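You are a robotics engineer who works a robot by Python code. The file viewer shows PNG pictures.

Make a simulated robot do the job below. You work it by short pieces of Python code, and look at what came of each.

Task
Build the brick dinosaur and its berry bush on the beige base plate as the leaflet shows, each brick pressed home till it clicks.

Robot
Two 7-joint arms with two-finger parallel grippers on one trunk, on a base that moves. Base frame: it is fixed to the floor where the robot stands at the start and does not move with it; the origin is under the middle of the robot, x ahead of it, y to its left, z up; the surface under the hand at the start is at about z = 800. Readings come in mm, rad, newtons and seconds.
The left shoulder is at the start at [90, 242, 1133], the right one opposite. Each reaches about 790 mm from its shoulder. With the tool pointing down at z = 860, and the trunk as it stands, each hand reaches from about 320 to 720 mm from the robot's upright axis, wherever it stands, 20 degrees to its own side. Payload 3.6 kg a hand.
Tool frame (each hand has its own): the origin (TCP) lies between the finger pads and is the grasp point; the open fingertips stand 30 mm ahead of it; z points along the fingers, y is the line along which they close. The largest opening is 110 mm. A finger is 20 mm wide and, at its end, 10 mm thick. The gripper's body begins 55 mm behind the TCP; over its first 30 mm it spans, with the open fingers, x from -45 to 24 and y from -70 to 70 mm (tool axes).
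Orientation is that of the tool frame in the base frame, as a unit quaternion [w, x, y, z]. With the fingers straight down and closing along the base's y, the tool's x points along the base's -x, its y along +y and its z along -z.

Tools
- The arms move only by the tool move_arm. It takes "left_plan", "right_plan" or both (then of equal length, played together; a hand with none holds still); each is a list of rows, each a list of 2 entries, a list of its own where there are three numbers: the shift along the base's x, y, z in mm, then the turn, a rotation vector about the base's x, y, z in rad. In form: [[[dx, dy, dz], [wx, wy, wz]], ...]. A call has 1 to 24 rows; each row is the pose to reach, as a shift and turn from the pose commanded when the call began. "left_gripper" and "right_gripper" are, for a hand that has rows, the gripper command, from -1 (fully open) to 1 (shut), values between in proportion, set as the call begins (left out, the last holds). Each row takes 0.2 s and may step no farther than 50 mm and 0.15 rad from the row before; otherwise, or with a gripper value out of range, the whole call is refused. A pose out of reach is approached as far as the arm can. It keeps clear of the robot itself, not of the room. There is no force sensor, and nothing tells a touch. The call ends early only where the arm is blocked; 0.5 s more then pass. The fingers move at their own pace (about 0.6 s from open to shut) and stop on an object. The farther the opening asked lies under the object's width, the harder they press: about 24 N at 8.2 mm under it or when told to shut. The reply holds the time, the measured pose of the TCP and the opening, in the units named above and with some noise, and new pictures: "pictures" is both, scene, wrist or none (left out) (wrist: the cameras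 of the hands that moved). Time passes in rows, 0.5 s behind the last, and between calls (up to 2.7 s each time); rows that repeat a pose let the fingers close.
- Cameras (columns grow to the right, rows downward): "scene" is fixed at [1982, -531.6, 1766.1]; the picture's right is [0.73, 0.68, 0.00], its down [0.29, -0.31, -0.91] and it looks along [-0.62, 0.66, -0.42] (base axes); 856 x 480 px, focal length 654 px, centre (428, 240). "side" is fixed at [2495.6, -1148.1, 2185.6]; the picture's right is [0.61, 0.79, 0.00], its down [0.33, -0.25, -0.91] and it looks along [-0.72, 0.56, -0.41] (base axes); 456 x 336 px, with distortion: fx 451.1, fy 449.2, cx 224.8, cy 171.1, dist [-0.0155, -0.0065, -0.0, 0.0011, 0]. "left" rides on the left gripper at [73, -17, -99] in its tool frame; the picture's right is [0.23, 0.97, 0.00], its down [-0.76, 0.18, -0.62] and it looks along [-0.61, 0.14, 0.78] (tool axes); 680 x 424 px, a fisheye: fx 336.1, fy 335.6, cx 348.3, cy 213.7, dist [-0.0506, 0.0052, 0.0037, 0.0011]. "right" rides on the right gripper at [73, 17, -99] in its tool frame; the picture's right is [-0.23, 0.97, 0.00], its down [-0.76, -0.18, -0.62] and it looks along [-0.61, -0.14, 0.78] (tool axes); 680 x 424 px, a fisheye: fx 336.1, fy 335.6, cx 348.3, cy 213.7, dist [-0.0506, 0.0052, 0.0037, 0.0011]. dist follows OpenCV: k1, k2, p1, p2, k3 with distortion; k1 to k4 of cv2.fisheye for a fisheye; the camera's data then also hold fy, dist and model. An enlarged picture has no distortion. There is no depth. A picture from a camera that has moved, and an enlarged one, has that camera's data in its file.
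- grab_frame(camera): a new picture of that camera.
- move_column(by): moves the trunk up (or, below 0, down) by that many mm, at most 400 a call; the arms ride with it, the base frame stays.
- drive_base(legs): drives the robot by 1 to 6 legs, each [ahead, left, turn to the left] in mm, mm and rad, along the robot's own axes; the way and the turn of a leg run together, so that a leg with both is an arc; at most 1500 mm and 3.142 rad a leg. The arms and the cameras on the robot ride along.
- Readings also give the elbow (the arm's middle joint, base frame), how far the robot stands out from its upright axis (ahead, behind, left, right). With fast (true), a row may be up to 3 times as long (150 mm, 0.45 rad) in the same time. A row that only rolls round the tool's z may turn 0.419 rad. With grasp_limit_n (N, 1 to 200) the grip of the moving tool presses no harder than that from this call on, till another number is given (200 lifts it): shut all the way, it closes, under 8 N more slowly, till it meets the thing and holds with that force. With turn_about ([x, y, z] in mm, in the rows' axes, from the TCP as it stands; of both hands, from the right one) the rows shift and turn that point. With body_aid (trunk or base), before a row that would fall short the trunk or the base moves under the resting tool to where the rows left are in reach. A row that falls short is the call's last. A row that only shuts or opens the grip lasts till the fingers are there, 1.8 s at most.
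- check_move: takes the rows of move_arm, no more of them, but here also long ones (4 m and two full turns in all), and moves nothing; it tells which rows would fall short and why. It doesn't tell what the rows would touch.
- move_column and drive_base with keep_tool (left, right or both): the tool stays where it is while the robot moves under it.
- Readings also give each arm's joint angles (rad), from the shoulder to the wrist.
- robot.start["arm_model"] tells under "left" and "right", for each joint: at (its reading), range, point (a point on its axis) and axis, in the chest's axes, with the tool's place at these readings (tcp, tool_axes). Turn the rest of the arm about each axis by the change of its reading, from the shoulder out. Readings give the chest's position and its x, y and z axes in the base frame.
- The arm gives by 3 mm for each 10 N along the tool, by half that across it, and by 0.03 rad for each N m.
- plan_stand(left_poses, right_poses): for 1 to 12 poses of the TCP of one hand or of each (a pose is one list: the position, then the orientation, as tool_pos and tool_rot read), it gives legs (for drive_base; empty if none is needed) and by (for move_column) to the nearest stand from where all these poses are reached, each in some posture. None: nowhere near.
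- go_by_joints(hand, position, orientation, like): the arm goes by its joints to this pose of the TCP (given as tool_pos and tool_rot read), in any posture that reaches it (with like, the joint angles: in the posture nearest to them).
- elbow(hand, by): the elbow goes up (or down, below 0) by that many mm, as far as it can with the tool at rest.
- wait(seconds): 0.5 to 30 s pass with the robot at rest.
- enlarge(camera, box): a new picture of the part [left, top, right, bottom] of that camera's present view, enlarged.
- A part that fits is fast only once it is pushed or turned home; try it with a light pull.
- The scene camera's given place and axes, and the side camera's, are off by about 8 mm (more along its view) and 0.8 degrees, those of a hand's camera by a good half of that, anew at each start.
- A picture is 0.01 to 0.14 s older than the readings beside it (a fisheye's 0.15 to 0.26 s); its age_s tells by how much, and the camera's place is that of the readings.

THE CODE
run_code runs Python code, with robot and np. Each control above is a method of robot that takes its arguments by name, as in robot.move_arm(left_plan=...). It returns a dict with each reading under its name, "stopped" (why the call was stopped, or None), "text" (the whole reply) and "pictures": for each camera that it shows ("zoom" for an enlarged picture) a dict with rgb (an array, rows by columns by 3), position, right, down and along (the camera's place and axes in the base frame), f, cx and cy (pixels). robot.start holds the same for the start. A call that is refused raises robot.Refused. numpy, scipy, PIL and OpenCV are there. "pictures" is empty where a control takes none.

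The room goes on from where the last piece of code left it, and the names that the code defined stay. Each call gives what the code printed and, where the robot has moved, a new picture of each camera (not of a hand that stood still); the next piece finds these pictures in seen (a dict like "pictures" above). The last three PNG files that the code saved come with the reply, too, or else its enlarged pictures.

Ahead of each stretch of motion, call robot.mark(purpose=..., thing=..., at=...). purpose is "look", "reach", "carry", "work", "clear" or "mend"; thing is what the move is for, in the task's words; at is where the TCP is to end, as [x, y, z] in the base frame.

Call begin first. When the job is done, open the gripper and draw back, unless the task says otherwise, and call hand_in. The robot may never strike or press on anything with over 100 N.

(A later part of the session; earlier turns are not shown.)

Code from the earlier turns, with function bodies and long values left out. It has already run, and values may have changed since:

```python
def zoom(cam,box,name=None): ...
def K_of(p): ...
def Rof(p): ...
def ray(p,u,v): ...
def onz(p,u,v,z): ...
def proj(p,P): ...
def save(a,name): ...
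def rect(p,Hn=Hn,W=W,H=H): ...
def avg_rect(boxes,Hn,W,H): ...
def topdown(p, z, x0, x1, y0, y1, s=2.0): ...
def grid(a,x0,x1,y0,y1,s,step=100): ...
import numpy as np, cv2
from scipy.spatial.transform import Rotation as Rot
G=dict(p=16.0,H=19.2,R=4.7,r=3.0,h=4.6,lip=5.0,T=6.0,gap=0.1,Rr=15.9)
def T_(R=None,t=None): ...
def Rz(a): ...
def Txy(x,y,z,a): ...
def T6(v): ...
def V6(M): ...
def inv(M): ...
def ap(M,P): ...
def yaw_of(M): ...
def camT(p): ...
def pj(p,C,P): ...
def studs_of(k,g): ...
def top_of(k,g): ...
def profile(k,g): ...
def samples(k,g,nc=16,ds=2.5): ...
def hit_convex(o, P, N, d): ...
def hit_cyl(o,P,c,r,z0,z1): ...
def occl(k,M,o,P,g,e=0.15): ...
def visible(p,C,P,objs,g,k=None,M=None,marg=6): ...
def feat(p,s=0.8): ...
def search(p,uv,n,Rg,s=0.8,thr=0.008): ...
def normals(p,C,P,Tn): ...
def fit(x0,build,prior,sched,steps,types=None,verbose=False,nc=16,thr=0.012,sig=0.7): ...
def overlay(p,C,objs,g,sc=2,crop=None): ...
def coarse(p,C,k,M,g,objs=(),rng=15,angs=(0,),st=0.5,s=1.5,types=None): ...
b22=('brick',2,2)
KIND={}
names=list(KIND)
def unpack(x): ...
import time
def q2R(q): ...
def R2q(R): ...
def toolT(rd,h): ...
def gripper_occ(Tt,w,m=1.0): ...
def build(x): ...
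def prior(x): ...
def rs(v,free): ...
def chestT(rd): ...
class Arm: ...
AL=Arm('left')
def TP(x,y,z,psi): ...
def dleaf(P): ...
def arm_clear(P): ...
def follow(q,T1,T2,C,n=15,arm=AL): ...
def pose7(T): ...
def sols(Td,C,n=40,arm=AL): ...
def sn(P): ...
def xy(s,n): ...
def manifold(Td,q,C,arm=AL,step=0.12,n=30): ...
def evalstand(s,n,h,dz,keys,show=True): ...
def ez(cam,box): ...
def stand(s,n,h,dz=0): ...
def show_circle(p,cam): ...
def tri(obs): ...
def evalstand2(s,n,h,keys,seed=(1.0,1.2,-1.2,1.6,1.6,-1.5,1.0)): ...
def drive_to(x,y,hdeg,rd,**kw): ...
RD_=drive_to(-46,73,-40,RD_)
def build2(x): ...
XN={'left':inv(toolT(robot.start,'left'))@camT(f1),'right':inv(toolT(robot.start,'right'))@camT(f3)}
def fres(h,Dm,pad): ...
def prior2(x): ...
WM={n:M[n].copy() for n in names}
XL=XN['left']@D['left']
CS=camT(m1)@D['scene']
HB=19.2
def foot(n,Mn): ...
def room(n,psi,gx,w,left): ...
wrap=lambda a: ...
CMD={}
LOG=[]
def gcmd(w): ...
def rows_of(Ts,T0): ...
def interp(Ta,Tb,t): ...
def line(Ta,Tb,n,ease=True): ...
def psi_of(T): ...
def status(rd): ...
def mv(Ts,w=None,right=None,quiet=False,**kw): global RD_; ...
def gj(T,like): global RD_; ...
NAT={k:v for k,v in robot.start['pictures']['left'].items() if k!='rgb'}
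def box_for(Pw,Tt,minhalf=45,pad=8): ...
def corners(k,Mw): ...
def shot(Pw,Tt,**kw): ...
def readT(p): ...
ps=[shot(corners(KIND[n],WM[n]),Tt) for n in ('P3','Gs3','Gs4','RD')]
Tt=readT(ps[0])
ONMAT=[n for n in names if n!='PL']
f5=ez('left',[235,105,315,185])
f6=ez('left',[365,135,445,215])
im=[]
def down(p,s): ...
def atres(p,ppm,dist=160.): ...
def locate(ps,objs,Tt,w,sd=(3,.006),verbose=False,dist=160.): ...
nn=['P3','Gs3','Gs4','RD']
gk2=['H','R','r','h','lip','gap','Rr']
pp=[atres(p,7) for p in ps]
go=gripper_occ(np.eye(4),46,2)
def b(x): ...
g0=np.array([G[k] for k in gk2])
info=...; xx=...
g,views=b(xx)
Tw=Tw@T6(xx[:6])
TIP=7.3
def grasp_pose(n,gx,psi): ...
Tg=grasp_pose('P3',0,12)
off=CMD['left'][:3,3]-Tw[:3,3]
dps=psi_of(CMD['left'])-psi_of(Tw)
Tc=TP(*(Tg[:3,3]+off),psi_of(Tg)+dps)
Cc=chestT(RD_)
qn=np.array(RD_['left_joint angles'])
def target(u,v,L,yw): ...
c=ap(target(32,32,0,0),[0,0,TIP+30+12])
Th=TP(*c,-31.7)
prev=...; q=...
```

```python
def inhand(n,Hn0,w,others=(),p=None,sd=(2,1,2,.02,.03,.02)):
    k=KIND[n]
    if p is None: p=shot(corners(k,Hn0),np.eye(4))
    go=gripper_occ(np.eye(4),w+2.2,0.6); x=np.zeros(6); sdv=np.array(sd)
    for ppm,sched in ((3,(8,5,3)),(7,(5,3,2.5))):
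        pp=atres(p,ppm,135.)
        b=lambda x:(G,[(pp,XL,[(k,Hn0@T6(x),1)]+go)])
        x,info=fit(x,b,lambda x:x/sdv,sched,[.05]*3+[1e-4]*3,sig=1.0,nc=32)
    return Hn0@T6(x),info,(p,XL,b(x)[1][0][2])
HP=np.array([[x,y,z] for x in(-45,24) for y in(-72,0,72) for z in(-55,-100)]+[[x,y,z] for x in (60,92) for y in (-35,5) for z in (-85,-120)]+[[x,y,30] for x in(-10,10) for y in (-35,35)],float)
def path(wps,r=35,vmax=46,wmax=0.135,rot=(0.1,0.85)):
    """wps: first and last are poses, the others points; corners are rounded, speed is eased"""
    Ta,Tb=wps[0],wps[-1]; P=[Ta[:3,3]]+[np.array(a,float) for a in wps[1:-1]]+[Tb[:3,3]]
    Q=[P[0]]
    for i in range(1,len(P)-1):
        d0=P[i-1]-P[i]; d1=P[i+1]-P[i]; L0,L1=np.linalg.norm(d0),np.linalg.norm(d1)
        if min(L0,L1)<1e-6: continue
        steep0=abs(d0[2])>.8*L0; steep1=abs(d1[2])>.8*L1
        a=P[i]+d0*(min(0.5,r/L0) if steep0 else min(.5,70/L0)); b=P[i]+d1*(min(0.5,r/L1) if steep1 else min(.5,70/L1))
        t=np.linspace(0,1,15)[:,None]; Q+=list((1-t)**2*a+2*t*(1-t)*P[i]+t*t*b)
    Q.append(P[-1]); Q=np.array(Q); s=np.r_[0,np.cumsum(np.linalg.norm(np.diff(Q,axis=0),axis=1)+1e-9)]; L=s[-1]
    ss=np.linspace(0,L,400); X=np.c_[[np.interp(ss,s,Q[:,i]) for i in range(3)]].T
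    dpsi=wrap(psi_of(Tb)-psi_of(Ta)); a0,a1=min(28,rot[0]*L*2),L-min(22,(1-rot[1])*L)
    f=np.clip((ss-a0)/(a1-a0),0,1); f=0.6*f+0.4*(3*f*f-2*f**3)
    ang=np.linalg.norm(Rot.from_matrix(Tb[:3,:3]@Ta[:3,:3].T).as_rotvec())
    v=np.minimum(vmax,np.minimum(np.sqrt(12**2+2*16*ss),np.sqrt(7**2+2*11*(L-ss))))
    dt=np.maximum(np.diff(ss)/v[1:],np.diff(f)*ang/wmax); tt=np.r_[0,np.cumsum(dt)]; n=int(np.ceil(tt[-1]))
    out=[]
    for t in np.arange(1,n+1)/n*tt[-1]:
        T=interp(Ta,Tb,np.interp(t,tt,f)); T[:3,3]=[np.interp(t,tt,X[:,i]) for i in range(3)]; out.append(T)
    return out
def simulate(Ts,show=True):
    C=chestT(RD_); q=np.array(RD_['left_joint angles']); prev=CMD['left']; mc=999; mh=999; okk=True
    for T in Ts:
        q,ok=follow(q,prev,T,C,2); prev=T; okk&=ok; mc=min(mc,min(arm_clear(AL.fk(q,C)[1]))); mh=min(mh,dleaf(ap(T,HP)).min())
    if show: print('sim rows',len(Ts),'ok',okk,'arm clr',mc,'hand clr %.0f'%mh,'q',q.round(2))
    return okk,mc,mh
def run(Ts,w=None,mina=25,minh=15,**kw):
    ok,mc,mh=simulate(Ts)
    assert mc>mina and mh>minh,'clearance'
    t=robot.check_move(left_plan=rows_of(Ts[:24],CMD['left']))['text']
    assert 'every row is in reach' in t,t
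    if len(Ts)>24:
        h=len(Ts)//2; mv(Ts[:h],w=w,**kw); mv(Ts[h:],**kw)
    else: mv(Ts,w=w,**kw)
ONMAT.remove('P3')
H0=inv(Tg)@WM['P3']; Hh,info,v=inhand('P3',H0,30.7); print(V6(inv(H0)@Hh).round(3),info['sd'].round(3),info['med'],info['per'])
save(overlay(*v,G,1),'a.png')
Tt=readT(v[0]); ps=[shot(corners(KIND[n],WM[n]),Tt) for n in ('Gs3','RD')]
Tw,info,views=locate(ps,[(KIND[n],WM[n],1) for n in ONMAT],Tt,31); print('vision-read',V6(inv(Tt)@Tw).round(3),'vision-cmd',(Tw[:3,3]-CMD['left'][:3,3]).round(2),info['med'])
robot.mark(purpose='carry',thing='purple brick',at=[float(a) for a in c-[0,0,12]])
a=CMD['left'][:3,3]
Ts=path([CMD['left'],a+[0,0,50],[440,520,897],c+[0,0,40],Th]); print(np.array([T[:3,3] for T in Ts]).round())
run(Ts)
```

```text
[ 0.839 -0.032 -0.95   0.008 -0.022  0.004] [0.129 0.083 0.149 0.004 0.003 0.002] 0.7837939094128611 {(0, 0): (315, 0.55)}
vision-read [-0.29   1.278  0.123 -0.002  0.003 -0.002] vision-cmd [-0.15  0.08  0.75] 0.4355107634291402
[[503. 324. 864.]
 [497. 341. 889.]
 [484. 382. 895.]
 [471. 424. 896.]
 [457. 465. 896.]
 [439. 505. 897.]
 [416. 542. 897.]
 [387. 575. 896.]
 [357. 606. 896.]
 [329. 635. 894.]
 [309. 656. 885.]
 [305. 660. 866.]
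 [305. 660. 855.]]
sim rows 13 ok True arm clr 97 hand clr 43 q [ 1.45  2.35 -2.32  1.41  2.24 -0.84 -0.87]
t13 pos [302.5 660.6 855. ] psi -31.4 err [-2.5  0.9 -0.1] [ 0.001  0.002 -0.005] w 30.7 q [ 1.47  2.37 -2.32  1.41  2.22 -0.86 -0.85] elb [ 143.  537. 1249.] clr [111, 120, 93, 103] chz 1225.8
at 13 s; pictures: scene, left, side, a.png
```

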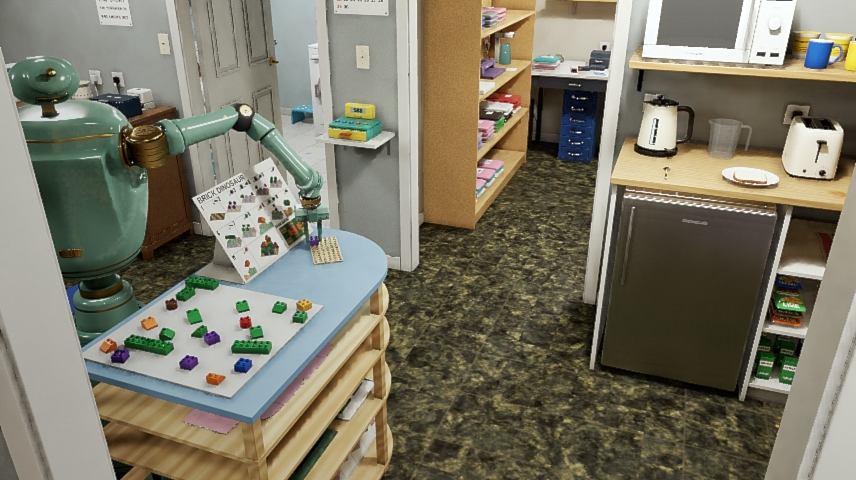

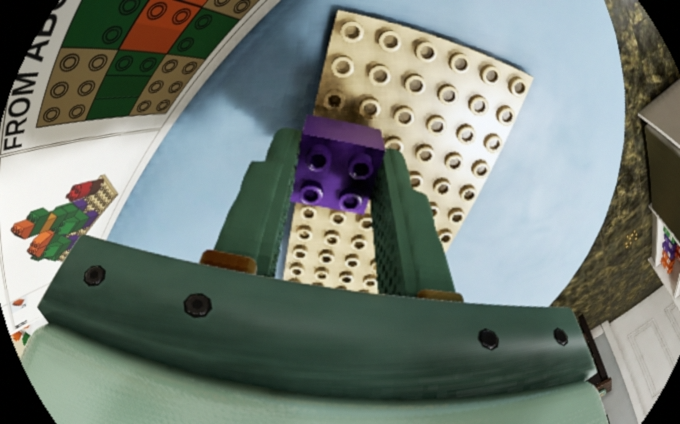

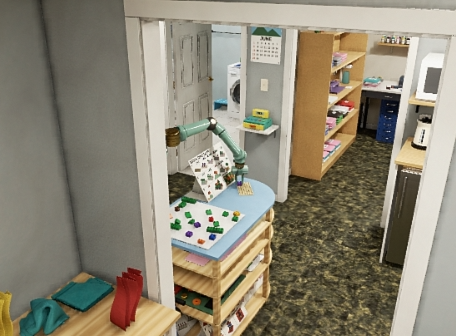

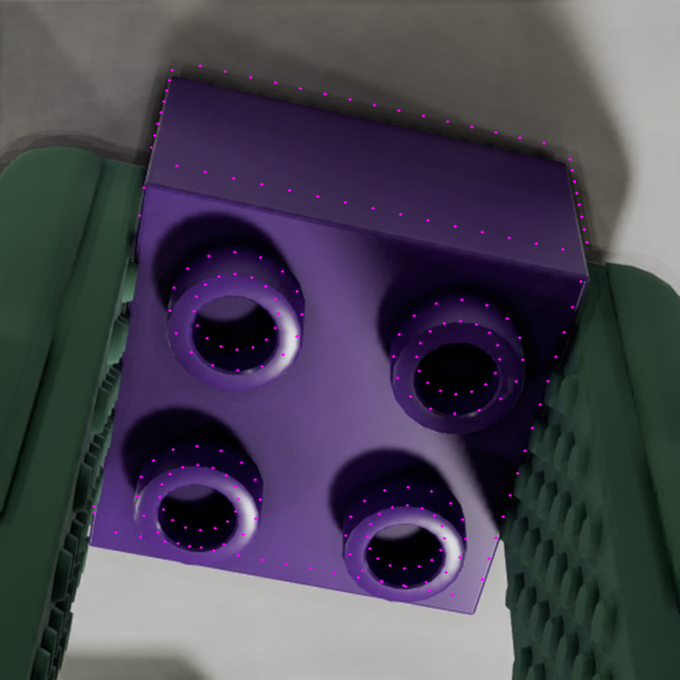

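```python
def ofield(p,s=1.0):
    key=('O',s)
    if key not in p:
        F=feat(p,s); gx=cv2.Sobel(F,cv2.CV_32F,1,0)/8; gy=cv2.Sobel(F,cv2.CV_32F,0,1)/8
        Jxx=(gx*gx).sum(2);Jyy=(gy*gy).sum(2);Jxy=(gx*gy).sum(2); m=np.sqrt(Jxx+Jyy)+1e-9; nr=m*(m+0.025)
        p[key]=np.dstack([(Jxx-Jyy)/nr,2*Jxy/nr]).astype(np.float32)
    return p[key]
def coarse3(ps,C,objs,rng,st,nc=16):
    """best common shift (in the frame of C) of the used objects"""
    ax=[np.arange(-r,r+1e-6,s) if r>0 else np.zeros(1) for r,s in zip(rng,st)]
    sh=np.array([a.ravel() for a in np.meshgrid(*ax)]).T; tot=np.zeros(len(sh)); cnt=0
    oc=[(k,M) for k,M,u in objs]
    for p in ps:
        A=ofield(p); h,w=A.shape[:2]
        for k,M,u in objs:
            if not u: continue
            P,Tn,ty=samples(k,G,nc,2.0); Pw=ap(M,P); v=visible(p,C,Pw,oc,G,k,M)
            if v.sum()<5: continue
            i=np.where(v)[0]
            if len(i)>500: i=i[np.linspace(0,len(i)-1,500).astype(int)]
            uv,n=normals(p,C,Pw[i],Tn[i]@M[:3,:3].T); e=np.c_[n[:,0]**2-n[:,1]**2,2*n[:,0]*n[:,1]]
            Q=pj(p,C,(Pw[i][None]+sh[:,None]).reshape(-1,3)).round().astype(int)
            ins=(Q[:,0]>=0)&(Q[:,0]<w)&(Q[:,1]>=0)&(Q[:,1]<h)
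            val=(A[np.clip(Q[:,1],0,h-1),np.clip(Q[:,0],0,w-1)]*ins[:,None]).reshape(len(sh),-1,2)
            tot+=(val*e[None]).sum((1,2)); cnt+=len(i)
    j=tot.argmax(); return sh[j],tot[j]/max(cnt,1)
def inhand(n,Hn0,w,p=None,sd=(2,1,2,.015,.03,.015),rng=(3,1,3),tilts=(0,)):
    k=KIND[n]
    if p is None: p=shot(corners(k,Hn0),np.eye(4))
    go=gripper_occ(np.eye(4),w+2.2,0.6); sdv=np.array(sd); best=(-1,)
    for tl in tilts:
        Ht=T_(t=[0,0,25])@T6(np.r_[0,0,0,0,tl,0])@T_(t=[0,0,-25])@Hn0
        sh,sc=coarse3([atres(p,4,135.)],XL,[(k,Ht,1)]+go,rng,(.3,.33,.5))
        if sc>best[0]: best=(sc,T_(t=sh)@Ht)
    x=V6(inv(Hn0)@best[1])
    for ppm,sched in ((4,(2.5,)),(8,(3.5,3,2.5))):
        pp=atres(p,ppm,135.)
        b=lambda x:(G,[(pp,XL,[(k,Hn0@T6(x),1)]+go)])
        x,info=fit(x,b,lambda x:x/sdv,sched,[.05]*3+[1e-4]*3,sig=1.5,nc=32)
    info['score']=best[0]
    return Hn0@T6(x),info,(p,XL,b(x)[1][0][2])
def locate(ps,objs,Tt,w,sd=(3,.006),verbose=False,dist=160.,extra=(),rng=(4,4,3)):
    go=gripper_occ(np.eye(4),w,2)+list(extra)
    sh,sc=coarse3([atres(p,3,dist) for p in ps],Tt@XL,objs+[(k,Tt@Mk,0) for k,Mk,_ in go],rng,(.4,.4,1.),nc=10)
    x=np.r_[-Tt[:3,:3].T@sh,0,0,0]
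    for ppm,sched in ((3,(3,2.5)),(6,(3,2.5))):
        pp=[atres(p,ppm,dist) for p in ps]
        def b(x):
            T=Tt@T6(x); o=objs+[(k,T@Mk,0) for k,Mk,_ in go]
            return G,[(p,T@XL,o) for p in pp]
        x,info=fit(x,b,lambda x:x/np.r_[[sd[0]]*3,[sd[1]]*3],sched,[.05]*3+[1e-4]*3,verbose=verbose,sig=1.5,nc=20)
    info['score']=sc
    return Tt@T6(x),info,b(x)[1]
t=time.time()
Hh0,info,v0=inhand('P3',H0,30.7,p=v[0]); print(V6(inv(H0)@Hh0).round(3),info['sd'].round(3),info['med'],info['per'],info['score'])
Hh,info,v=inhand('P3',H0,30.7); print(V6(inv(H0)@Hh).round(3),info['sd'].round(3),info['med'],info['per'],info['score'])
save(np.hstack([overlay(*v0,G,1),overlay(*v,G,1)]),'a.png')
Tt=readT(v[0]); BUILT=[]
ps=[ez('left',b) for b in ([305,0,445,140],[400,30,545,260],[265,195,395,300])]
Tw,info,views=locate(ps,[(KIND['PL'],WM['PL'],1)],Tt,31,extra=[(b22,Hh,0)],verbose=True)
print('vision-read',V6(inv(Tt)@Tw).round(3),'vision-cmd',(Tw[:3,3]-CMD['left'][:3,3]).round(2),info['med'],info['sd'].round(3),info['score'])
save(np.hstack([overlay(ps[i],*views[i][1:],G,1) for i in (0,1,2)]),'b.png')
print('brick rel target',V6(inv(target(32,32,0,0))@Tw@Hh@Txy(0,0,0,np.pi)).round(3),time.time()-t)
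```

```text
[ 1.492 -0.081  0.263  0.001 -0.009  0.001] [0.136 0.091 0.151 0.004 0.003 0.002] 0.29548542911679954 {(0, 0): (316, 0.85)} 0.6485883356463044
[ 1.405 -0.152  0.31  -0.003 -0.008 -0.   ] [0.141 0.089 0.155 0.004 0.003 0.002] 0.2747702565914958 {(0, 0): (316, 0.87)} 0.6540526775706949
R 3 n 1858 med 0.266 inl 0.89
R 2.5 n 1859 med 0.27 inl 0.89
R 3 n 1890 med 0.248 inl 0.93
R 2.5 n 1884 med 0.245 inl 0.93
vision-read [ 0.61  -2.055 -1.068  0.002 -0.002 -0.   ] vision-cmd [-4.93  0.75  0.69] 0.24542791592786445 [0.028 0.039 0.056 0.001 0.001 0.   ] 0.7128546092776812
brick rel target [ 3.32   2.264 13.001  0.007  0.004  0.004] 8.396095514297485
at 13 s; pictures: a.png
```

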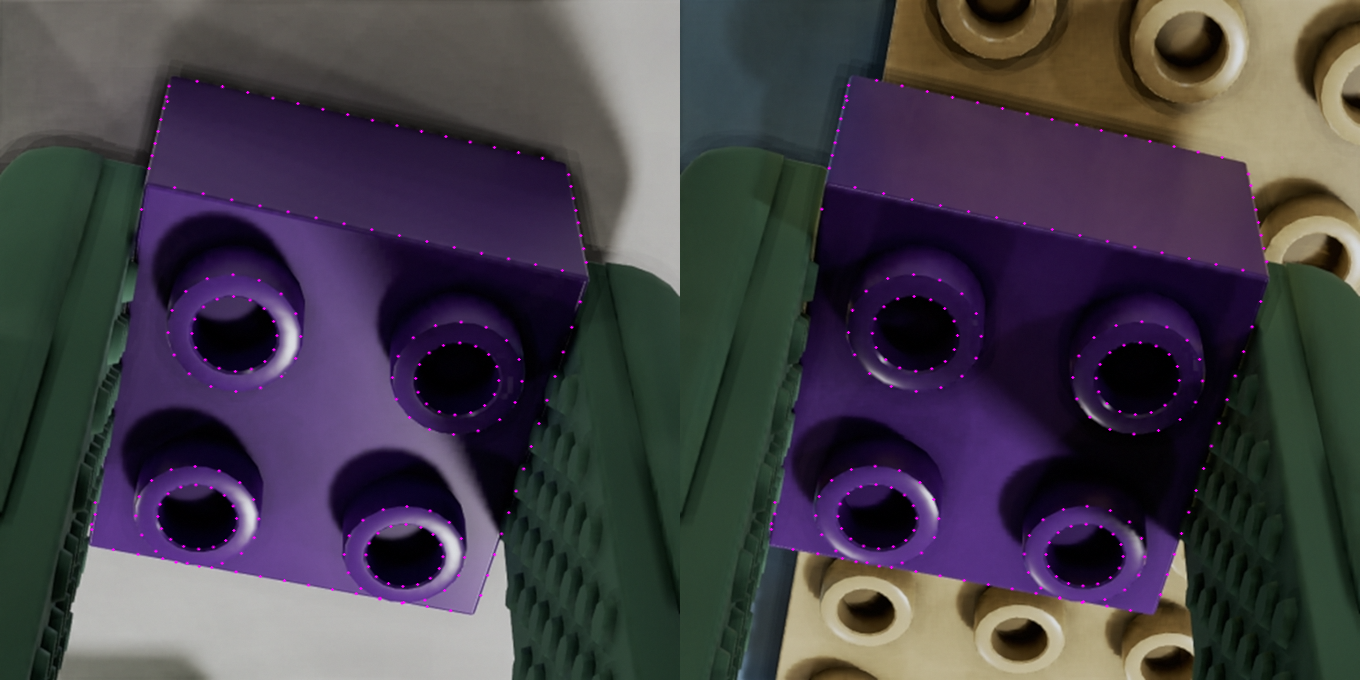

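```python
REL={}   # built bricks: pose in the plate's frame
def model_objs(PLm,use=1): return [(KIND['PL'],PLm,use)]+[(KIND[n],PLm@REL[n],use) for n in REL]
def scene_shot(): return ez('scene',[262,196,404,276])
def model_shots(Tt,focus):
    # the plate's surroundings of the target, in three enlargements
    return [ez('left',b) for b in ([235,0,435,130],[375,30,565,270],[130,30,300,270],[265,190,405,300])]
def measure(n,Hn0,w,Tguess=None,tilts=(0,),rng=(5,5,3),hr=(3,1,3),pics=None,lockz=False):
    k=KIND[n]
    ph=shot(corners(k,Hn0),np.eye(4)) if pics is None else pics[0]
    Hh,ih,_=inhand(n,Hn0,w,p=ph,tilts=tilts,rng=hr); Tr=readT(ph)
    Tt=Tr if Tguess is None else Tguess(Tr)
    ps=model_shots(Tt,None) if pics is None else pics[1]; sp=scene_shot() if pics is None else pics[2]
    Tw,il,_=locate(ps,model_objs(WM['PL']),Tt,w,extra=[(k,Hh,0)],rng=rng)
    go=gripper_occ(np.eye(4),w+2.2,0.6); go2=gripper_occ(np.eye(4),w+2.2,1.5); PL0=WM['PL'].copy(); pp=[atres(p,6) for p in ps]; phh=atres(ph,8,135.)
    def b(x):
        PLm=PL0@Txy(x[0],x[1],0,x[2]); T=PLm@inv(PL0)@Tw@T6(x[3:9]); B=T@Hh@T6(x[9:15])
        o=model_objs(PLm); g1=[(kk,T,0) for kk,_,_ in go]; g2=[(kk,T,0) for kk,_,_ in go2]
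        return G,[(phh,T@XL,[(k,B,1)]+g1),(sp,CS,[(k,B,1.5)]+o+g2)]+[(p,T@XL,[(k,B,0)]+o+g2) for p in pp]
    x,info=fit(np.zeros(15),b,lambda x:x/np.r_[3,3,.03,[2]*3,[.01]*3,[1]*3,[.02]*3],(3,2.5,2),np.r_[.05,.05,1e-4,[.05]*3,[1e-4]*3,[.05]*3,[1e-4]*3],sig=1.5,nc=24)
    PLm=PL0@Txy(x[0],x[1],0,x[2]); T=PLm@inv(PL0)@Tw@T6(x[3:9]); H2=Hh@T6(x[9:15])
    return dict(PL=PLm,T=T,H=H2,B=T@H2,Tr=Tr,x=x,info=info,views=b(x)[1],pics=(ph,ps,sp),sc=(round(ih['score'],2),round(il['score'],2)),n=n)
def sym_to(k,B,Tgt):
    """the target's turn by the brick's symmetry that lies nearest to B"""
    if k[0]=='slope': return Tgt
    st=np.pi/2 if k[1]==k[2] else np.pi
    return Tgt@Txy(0,0,0,st*np.round(yaw_of(inv(Tgt)@B)/st))
def relT(u,v,L,yw): return Txy(u,v,G['T']+L*HB,np.radians(yw))
def report(m,rel):
    Tg=sym_to(KIND[m['n']],m['B'],m['PL']@rel); d=m['PL'][:3,:3].T@(m['B'][:3,3]-Tg[:3,3]); r=m['PL'][:3,:3].T@Rot.from_matrix(m['B'][:3,:3]@Tg[:3,:3].T).as_rotvec()
    per=m['info']['per']
    print(' brick-target uvz',d.round(2),'rot',r.round(3),'| plate',m['x'][:3].round(3),'| hand',m['H'][:3,3].round(2),'| vis-cmd',(m['T'][:3,3]-CMD['left'][:3,3]).round(1),'read-cmd',(m['Tr'][:3,3]-CMD['left'][:3,3]).round(1),'| q',m['sc'],per.get((0,0)),per.get((1,0)),'med %.2f'%m['info']['med'])
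    m['d']=d; m['r']=r; m['Tg']=Tg
    return d,r
def pic(m,name='a.png'):
    a=overlay(m['pics'][0],*m['views'][0][1:],G,1); c=pj(m['pics'][2],CS,m['B'][None,:3,3])[0]
    s=overlay(*m['views'][1],G,3); cx,cy=int(c[0]*3),int(c[1]*3-40); s=cv2.copyMakeBorder(s,400,400,400,400,cv2.BORDER_CONSTANT)[cy+60:cy+740,cx+60:cx+740]
    save(np.hstack([a,s]),name)
t=time.time(); m=measure('P3',H0,30.7); report(m,relT(32,32,0,0)); print(m['x'].round(3),m['info']['sd'].round(3),time.time()-t); pic(m)
save(cv2.resize(np.hstack([overlay(m['pics'][1][i],*m['views'][2+i][1:],G,1) for i in (0,1,3)]),None,fx=.9,fy=.9),'b.png')
```

```text
brick-target uvz [ 3.49  2.32 13.3 ] rot [0.009 0.004 0.004] | plate [-0.12   0.031 -0.001] | hand [-1.23 -0.22 36.71] | vis-cmd [-4.8  0.7  0.7] read-cmd [-3.3  2.2 -0.4] | q (np.float64(0.66), np.float64(0.69)) (251, 0.89) (241, 0.52) med 0.45
[-0.12   0.031 -0.001 -0.004  0.007 -0.02   0.     0.     0.    -0.179 -0.068  0.279 -0.002  0.     0.   ] [0.054 0.036 0.001 0.025 0.036 0.05  0.001 0.001 0.    0.09  0.076 0.075 0.003 0.003 0.002] 8.318087816238403
at 13 s; pictures: a.png, b.png
```

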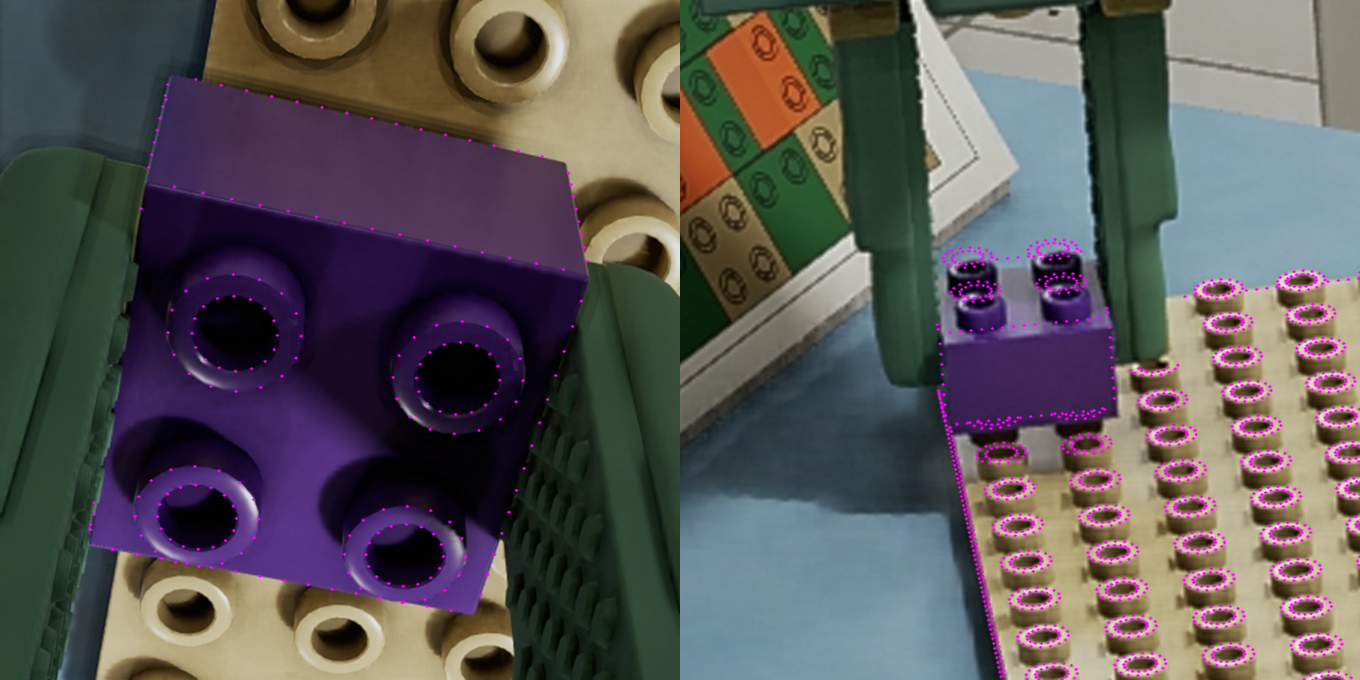

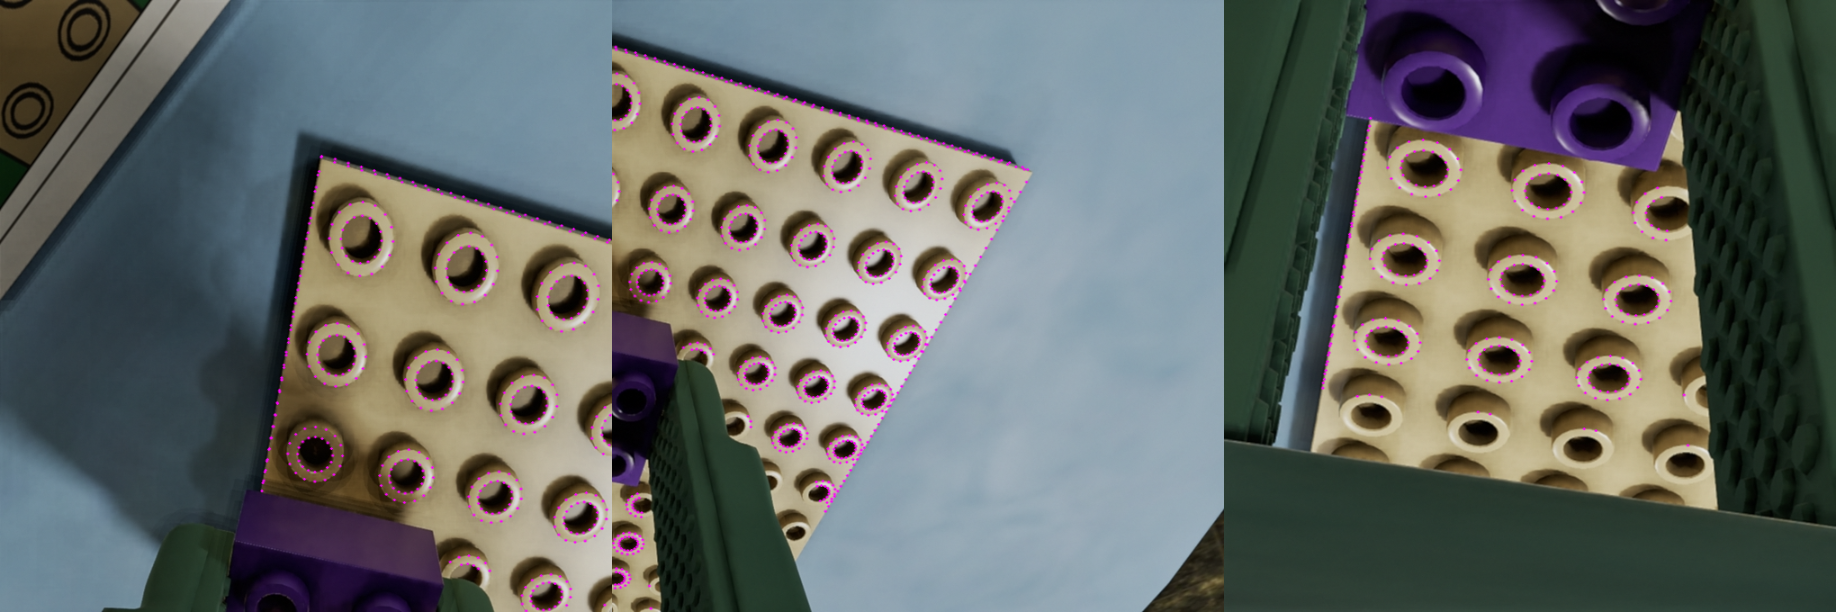

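```python
ph,ps,sp=m['pics']
print([ (p['position'],p['age_s']) for p in [ph]+ps+[sp]])
go2=gripper_occ(m['T'],33,1.0)
sh,sc=coarse3([sp],CS,[(b22,m['B'],1)]+go2,(0,4,4),(1,.2,.2)); print(sh,sc)
B2=T_(t=sh)@m['B']
def crop(view,B,sc=6,hw=55):
    c=pj(view[0],view[1],B[None,:3,3])[0]; s=overlay(*view,G,sc); cx,cy=int(c[0]*sc),int((c[1]-18)*sc); return s[cy-hw*sc:cy+hw*sc,cx-hw*sc:cx+hw*sc]
sp2=scene_shot()
save(np.hstack([crop((sp,CS,[(b22,B2,1)]+go2),B2),crop((sp2,CS,[(b22,m['B'],1)]+go2),B2)]),'a.png')
q=robot.grab_frame(camera='left'); print(q['text'],q['taken'])
```

```text
[(array([231.9, 685.3, 953.2]), 0.184), (array([231.9, 685.3, 953.2]), 0.184), (array([231.9, 685.3, 953.2]), 0.184), (array([231.9, 685.3, 953.2]), 0.184), (array([231.9, 685.3, 953.2]), 0.184), (array([1982. , -531.6, 1766.1]), 0.038)]
[ 0.   1.4 -2.8] 0.4703209522328844
taken
at 13 s; pictures: a.png
```

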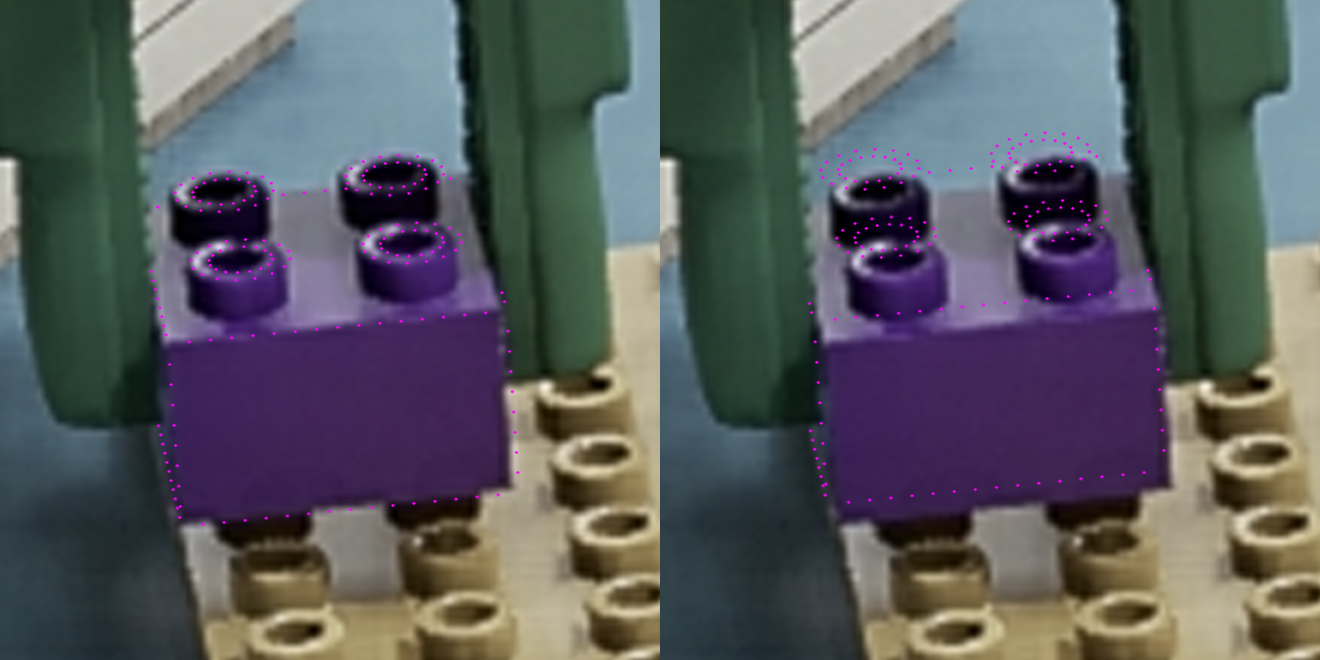

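```python
RD_=robot.wait(seconds=0.5); status(RD_)
m=measure('P3',H0,30.7); report(m,relT(32,32,0,0)); pic(m)
```

```text
t14 pos [302.6 660.5 855.3] psi -31.4 err [-2.4  0.8  0.2] [ 0.001  0.002 -0.005] w 30.7 q [ 1.47  2.37 -2.32  1.41  2.22 -0.86 -0.85] elb [ 141.  537. 1248.] clr [111, 120, 93, 103] chz 1225.8 
 brick-target uvz [ 2.18  1.69 11.8 ] rot [0.009 0.003 0.003] | plate [-0.115  0.046 -0.001] | hand [-1.23 -0.26 36.69] | vis-cmd [-3.4  0.5 -0.8] read-cmd [-3.2  2.1 -0.1] | q (np.float64(0.66), np.float64(0.72)) (253, 0.89) (241, 0.89) med 0.45
at 14 s; pictures: scene, side, a.png
```

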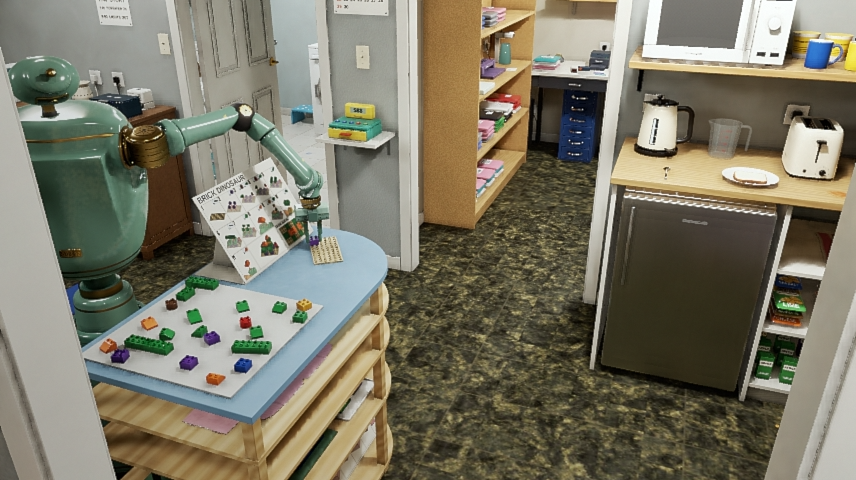

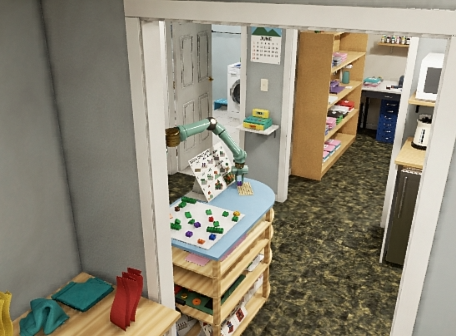

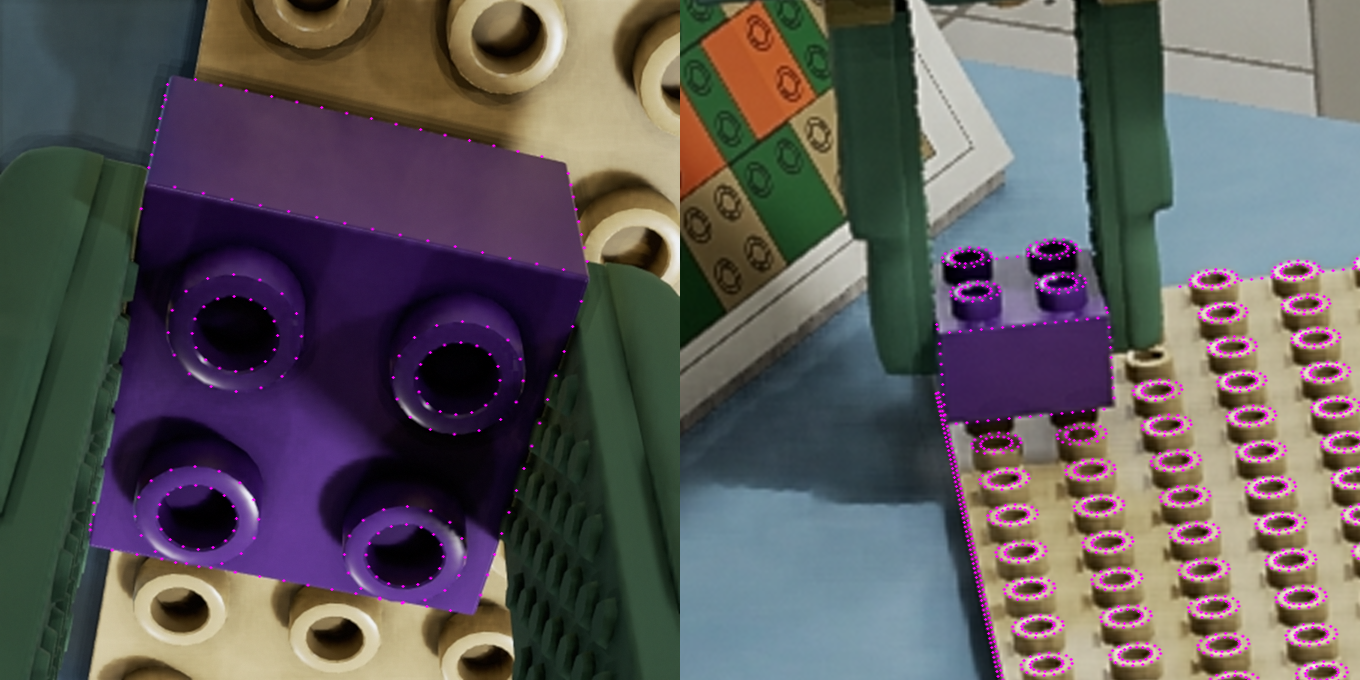

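```python
def cmd_for(m,z,gain=1.0,rg=1.0):
    Td=T_(t=[0,0,z])@m['Tg']@inv(m['H'])
    rv=Rot.from_matrix(Td[:3,:3]@m['T'][:3,:3].T).as_rotvec()
    d=Td[:3,3]-m['T'][:3,3]; d[:2]*=gain
    return T_(Rot.from_rotvec(rv*rg).as_matrix()@CMD['left'][:3,:3],CMD['left'][:3,3]+d)
WM['PL']=m['PL']
Tn=cmd_for(m,6.0)
mv([interp(CMD['left'],Tn,.7),Tn,Tn])
m=measure('P3',m['H'],30.7,hr=(1,.7,1)); report(m,relT(32,32,0,0)); pic(m)
```

```text
t15 pos [306.4 661.3 848.5] psi -31.8 err [-1.3  1.6 -0.8] [ 0.001 -0.003 -0.002] w 30.7 q [ 1.48  2.36 -2.33  1.4   2.21 -0.85 -0.86] elb [ 144.  538. 1245.] clr [110, 117, 91, 102] chz 1225.8 
 brick-target uvz [-0.97 -0.17  6.62] rot [-0.008  0.015 -0.003] | plate [-0.113 -0.041 -0.   ] | hand [-1.99  0.06 37.55] | vis-cmd [-3.3  0.4  0.7] read-cmd [-1.9  1.5  0.1] | q (np.float64(0.66), np.float64(0.71)) (260, 0.82) (242, 0.82) med 0.45
at 15 s; pictures: scene, left, side, a.png
```

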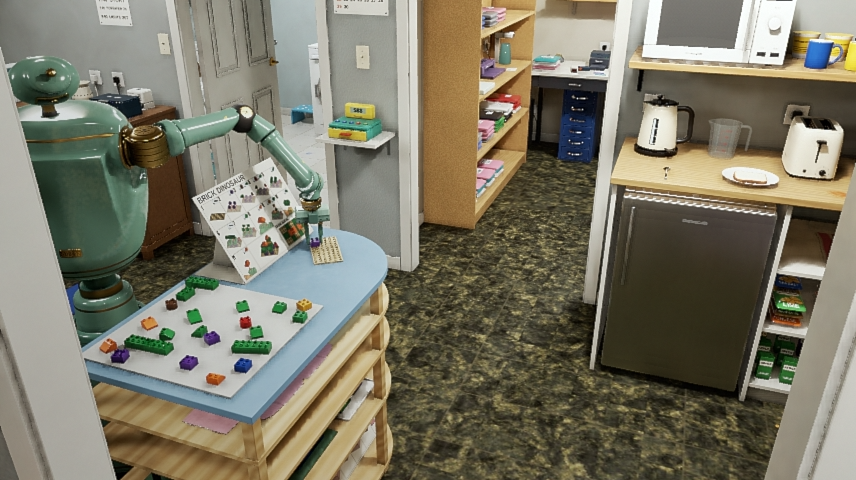

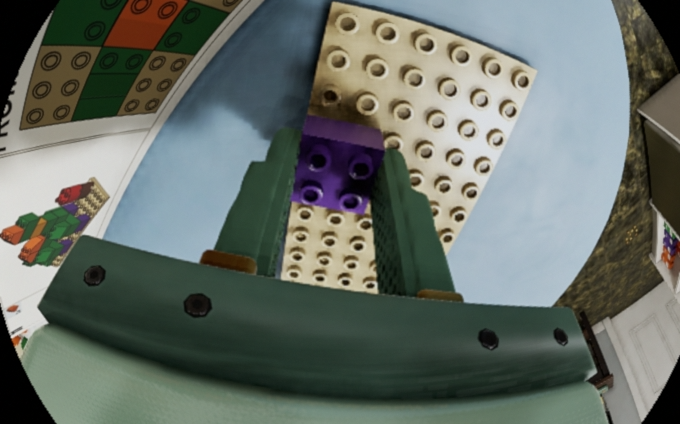

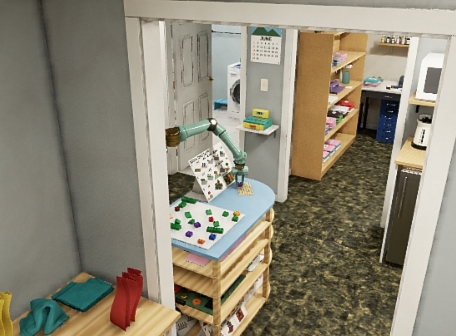

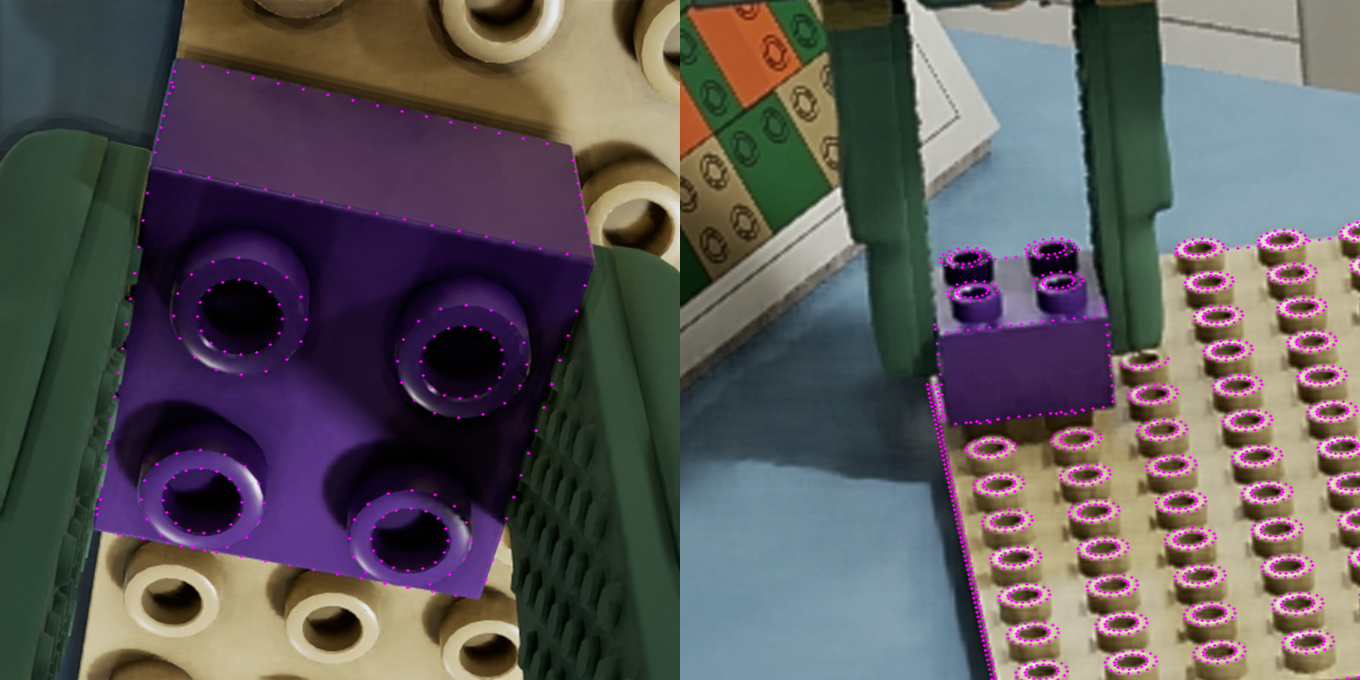

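```python
mA=m
RD_=robot.wait(seconds=0.5); status(RD_)
m=measure('P3',H0@Txy(1.3,0,0.5,0),30.7,hr=(2,.7,2)); report(m,relT(32,32,0,0)); pic(m)
print(V6(inv(mA['T'])@m['T']).round(4))
d=np.abs(mA['pics'][2]['rgb'].astype(int)-m['pics'][2]['rgb']).sum(2); save(np.clip(d*3,0,255),'b.png')
```

```text
t15 pos [306.5 661.4 848.1] psi -31.8 err [-1.2  1.7 -1.2] [ 0.001 -0.003 -0.002] w 30.7 q [ 1.48  2.35 -2.33  1.4   2.21 -0.85 -0.86] elb [ 144.  538. 1245.] clr [110, 117, 91, 102] chz 1225.8 
 brick-target uvz [-1.39 -0.63  6.12] rot [-0.005  0.007 -0.004] | plate [-0.039  0.023  0.   ] | hand [-1.36 -0.08 36.81] | vis-cmd [-2.2  0.3 -0.6] read-cmd [-1.8  1.5 -0.3] | q (np.float64(0.65), np.float64(0.7)) (252, 0.89) (241, 0.83) med 0.43
[-1.0156  0.5174  1.2345 -0.0001  0.0009 -0.0009]
at 15 s; pictures: scene, side, a.png, b.png
```

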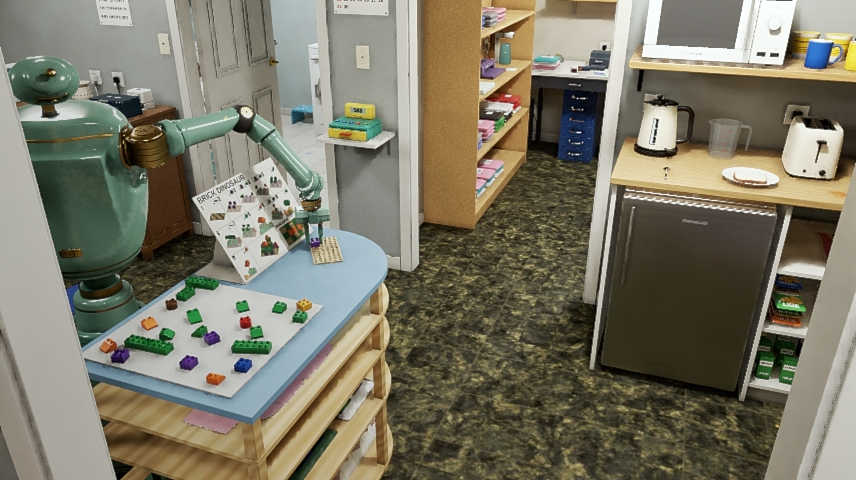

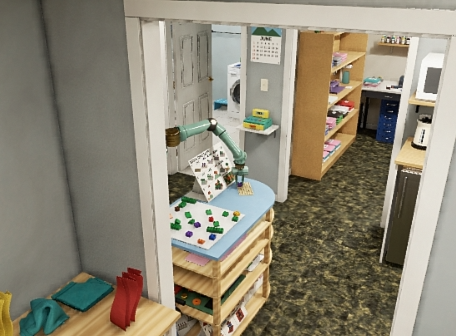

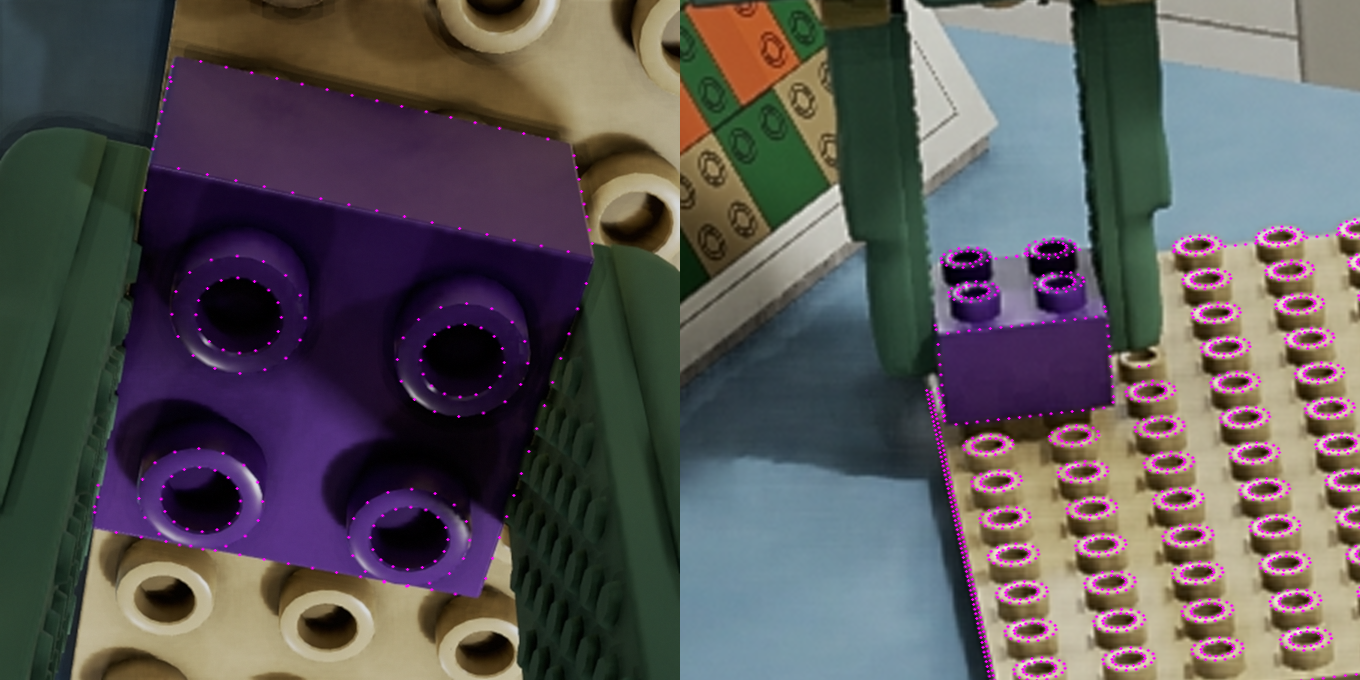

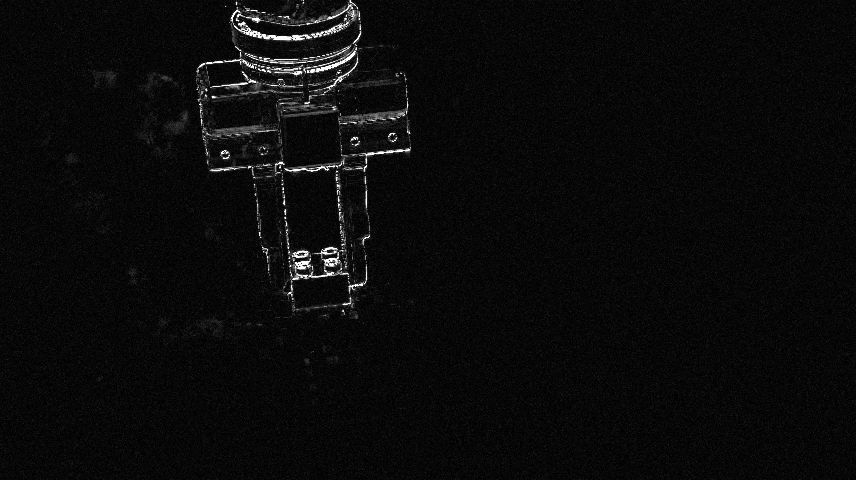

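```python
print([r['clock'] for c,r in LOG],RD_['clock'])
def rest():
    global RD_
    RD_=robot.wait(seconds=0.5)
WM['PL']=m['PL']
Tn=cmd_for(m,2.5,gain=0.85,rg=0.7); Tm_=Tn.copy(); Tm_[2,3]=CMD['left'][2,3]-0.7
robot.mark(purpose='work',thing='purple brick',at=[float(a) for a in Tn[:3,3]])
mv([Tm_,interp(Tm_,Tn,.4),Tn]); print(RD_['clock']); rest(); status(RD_)
m=measure('P3',m['H'],30.7,hr=(2,.7,2)); report(m,relT(32,32,0,0)); pic(m)
```

```text
[8.4, 9.5, 10.4, 13.4, 14.6] 15.1
t16 pos [305.9 658.4 847.1] psi -31.8 err [-0.8 -1.4  1.4] [-0.005 -0.001  0.001] w 30.7 q [ 1.48  2.35 -2.34  1.41  2.19 -0.83 -0.84] elb [ 147.  532. 1246.] clr [110, 118, 91, 100] chz 1225.9 
16.0
t16 pos [305.9 658.4 847.1] psi -31.8 err [-0.8 -1.4  1.4] [-0.005  0.001  0.001] w 30.7 q [ 1.48  2.35 -2.34  1.41  2.19 -0.83 -0.84] elb [ 147.  532. 1246.] clr [110, 118, 92, 100] chz 1225.9 
 brick-target uvz [-1.4   1.27  4.48] rot [-0.005 -0.003 -0.003] | plate [ 0.025 -0.04  -0.   ] | hand [-1.22 -0.17 36.6 ] | vis-cmd [-1.8 -1.7  1.2] read-cmd [-1.4 -1.   2.5] | q (np.float64(0.65), np.float64(0.7)) (254, 0.89) (241, 0.88) med 0.44
at 17 s; pictures: scene, side, a.png
```

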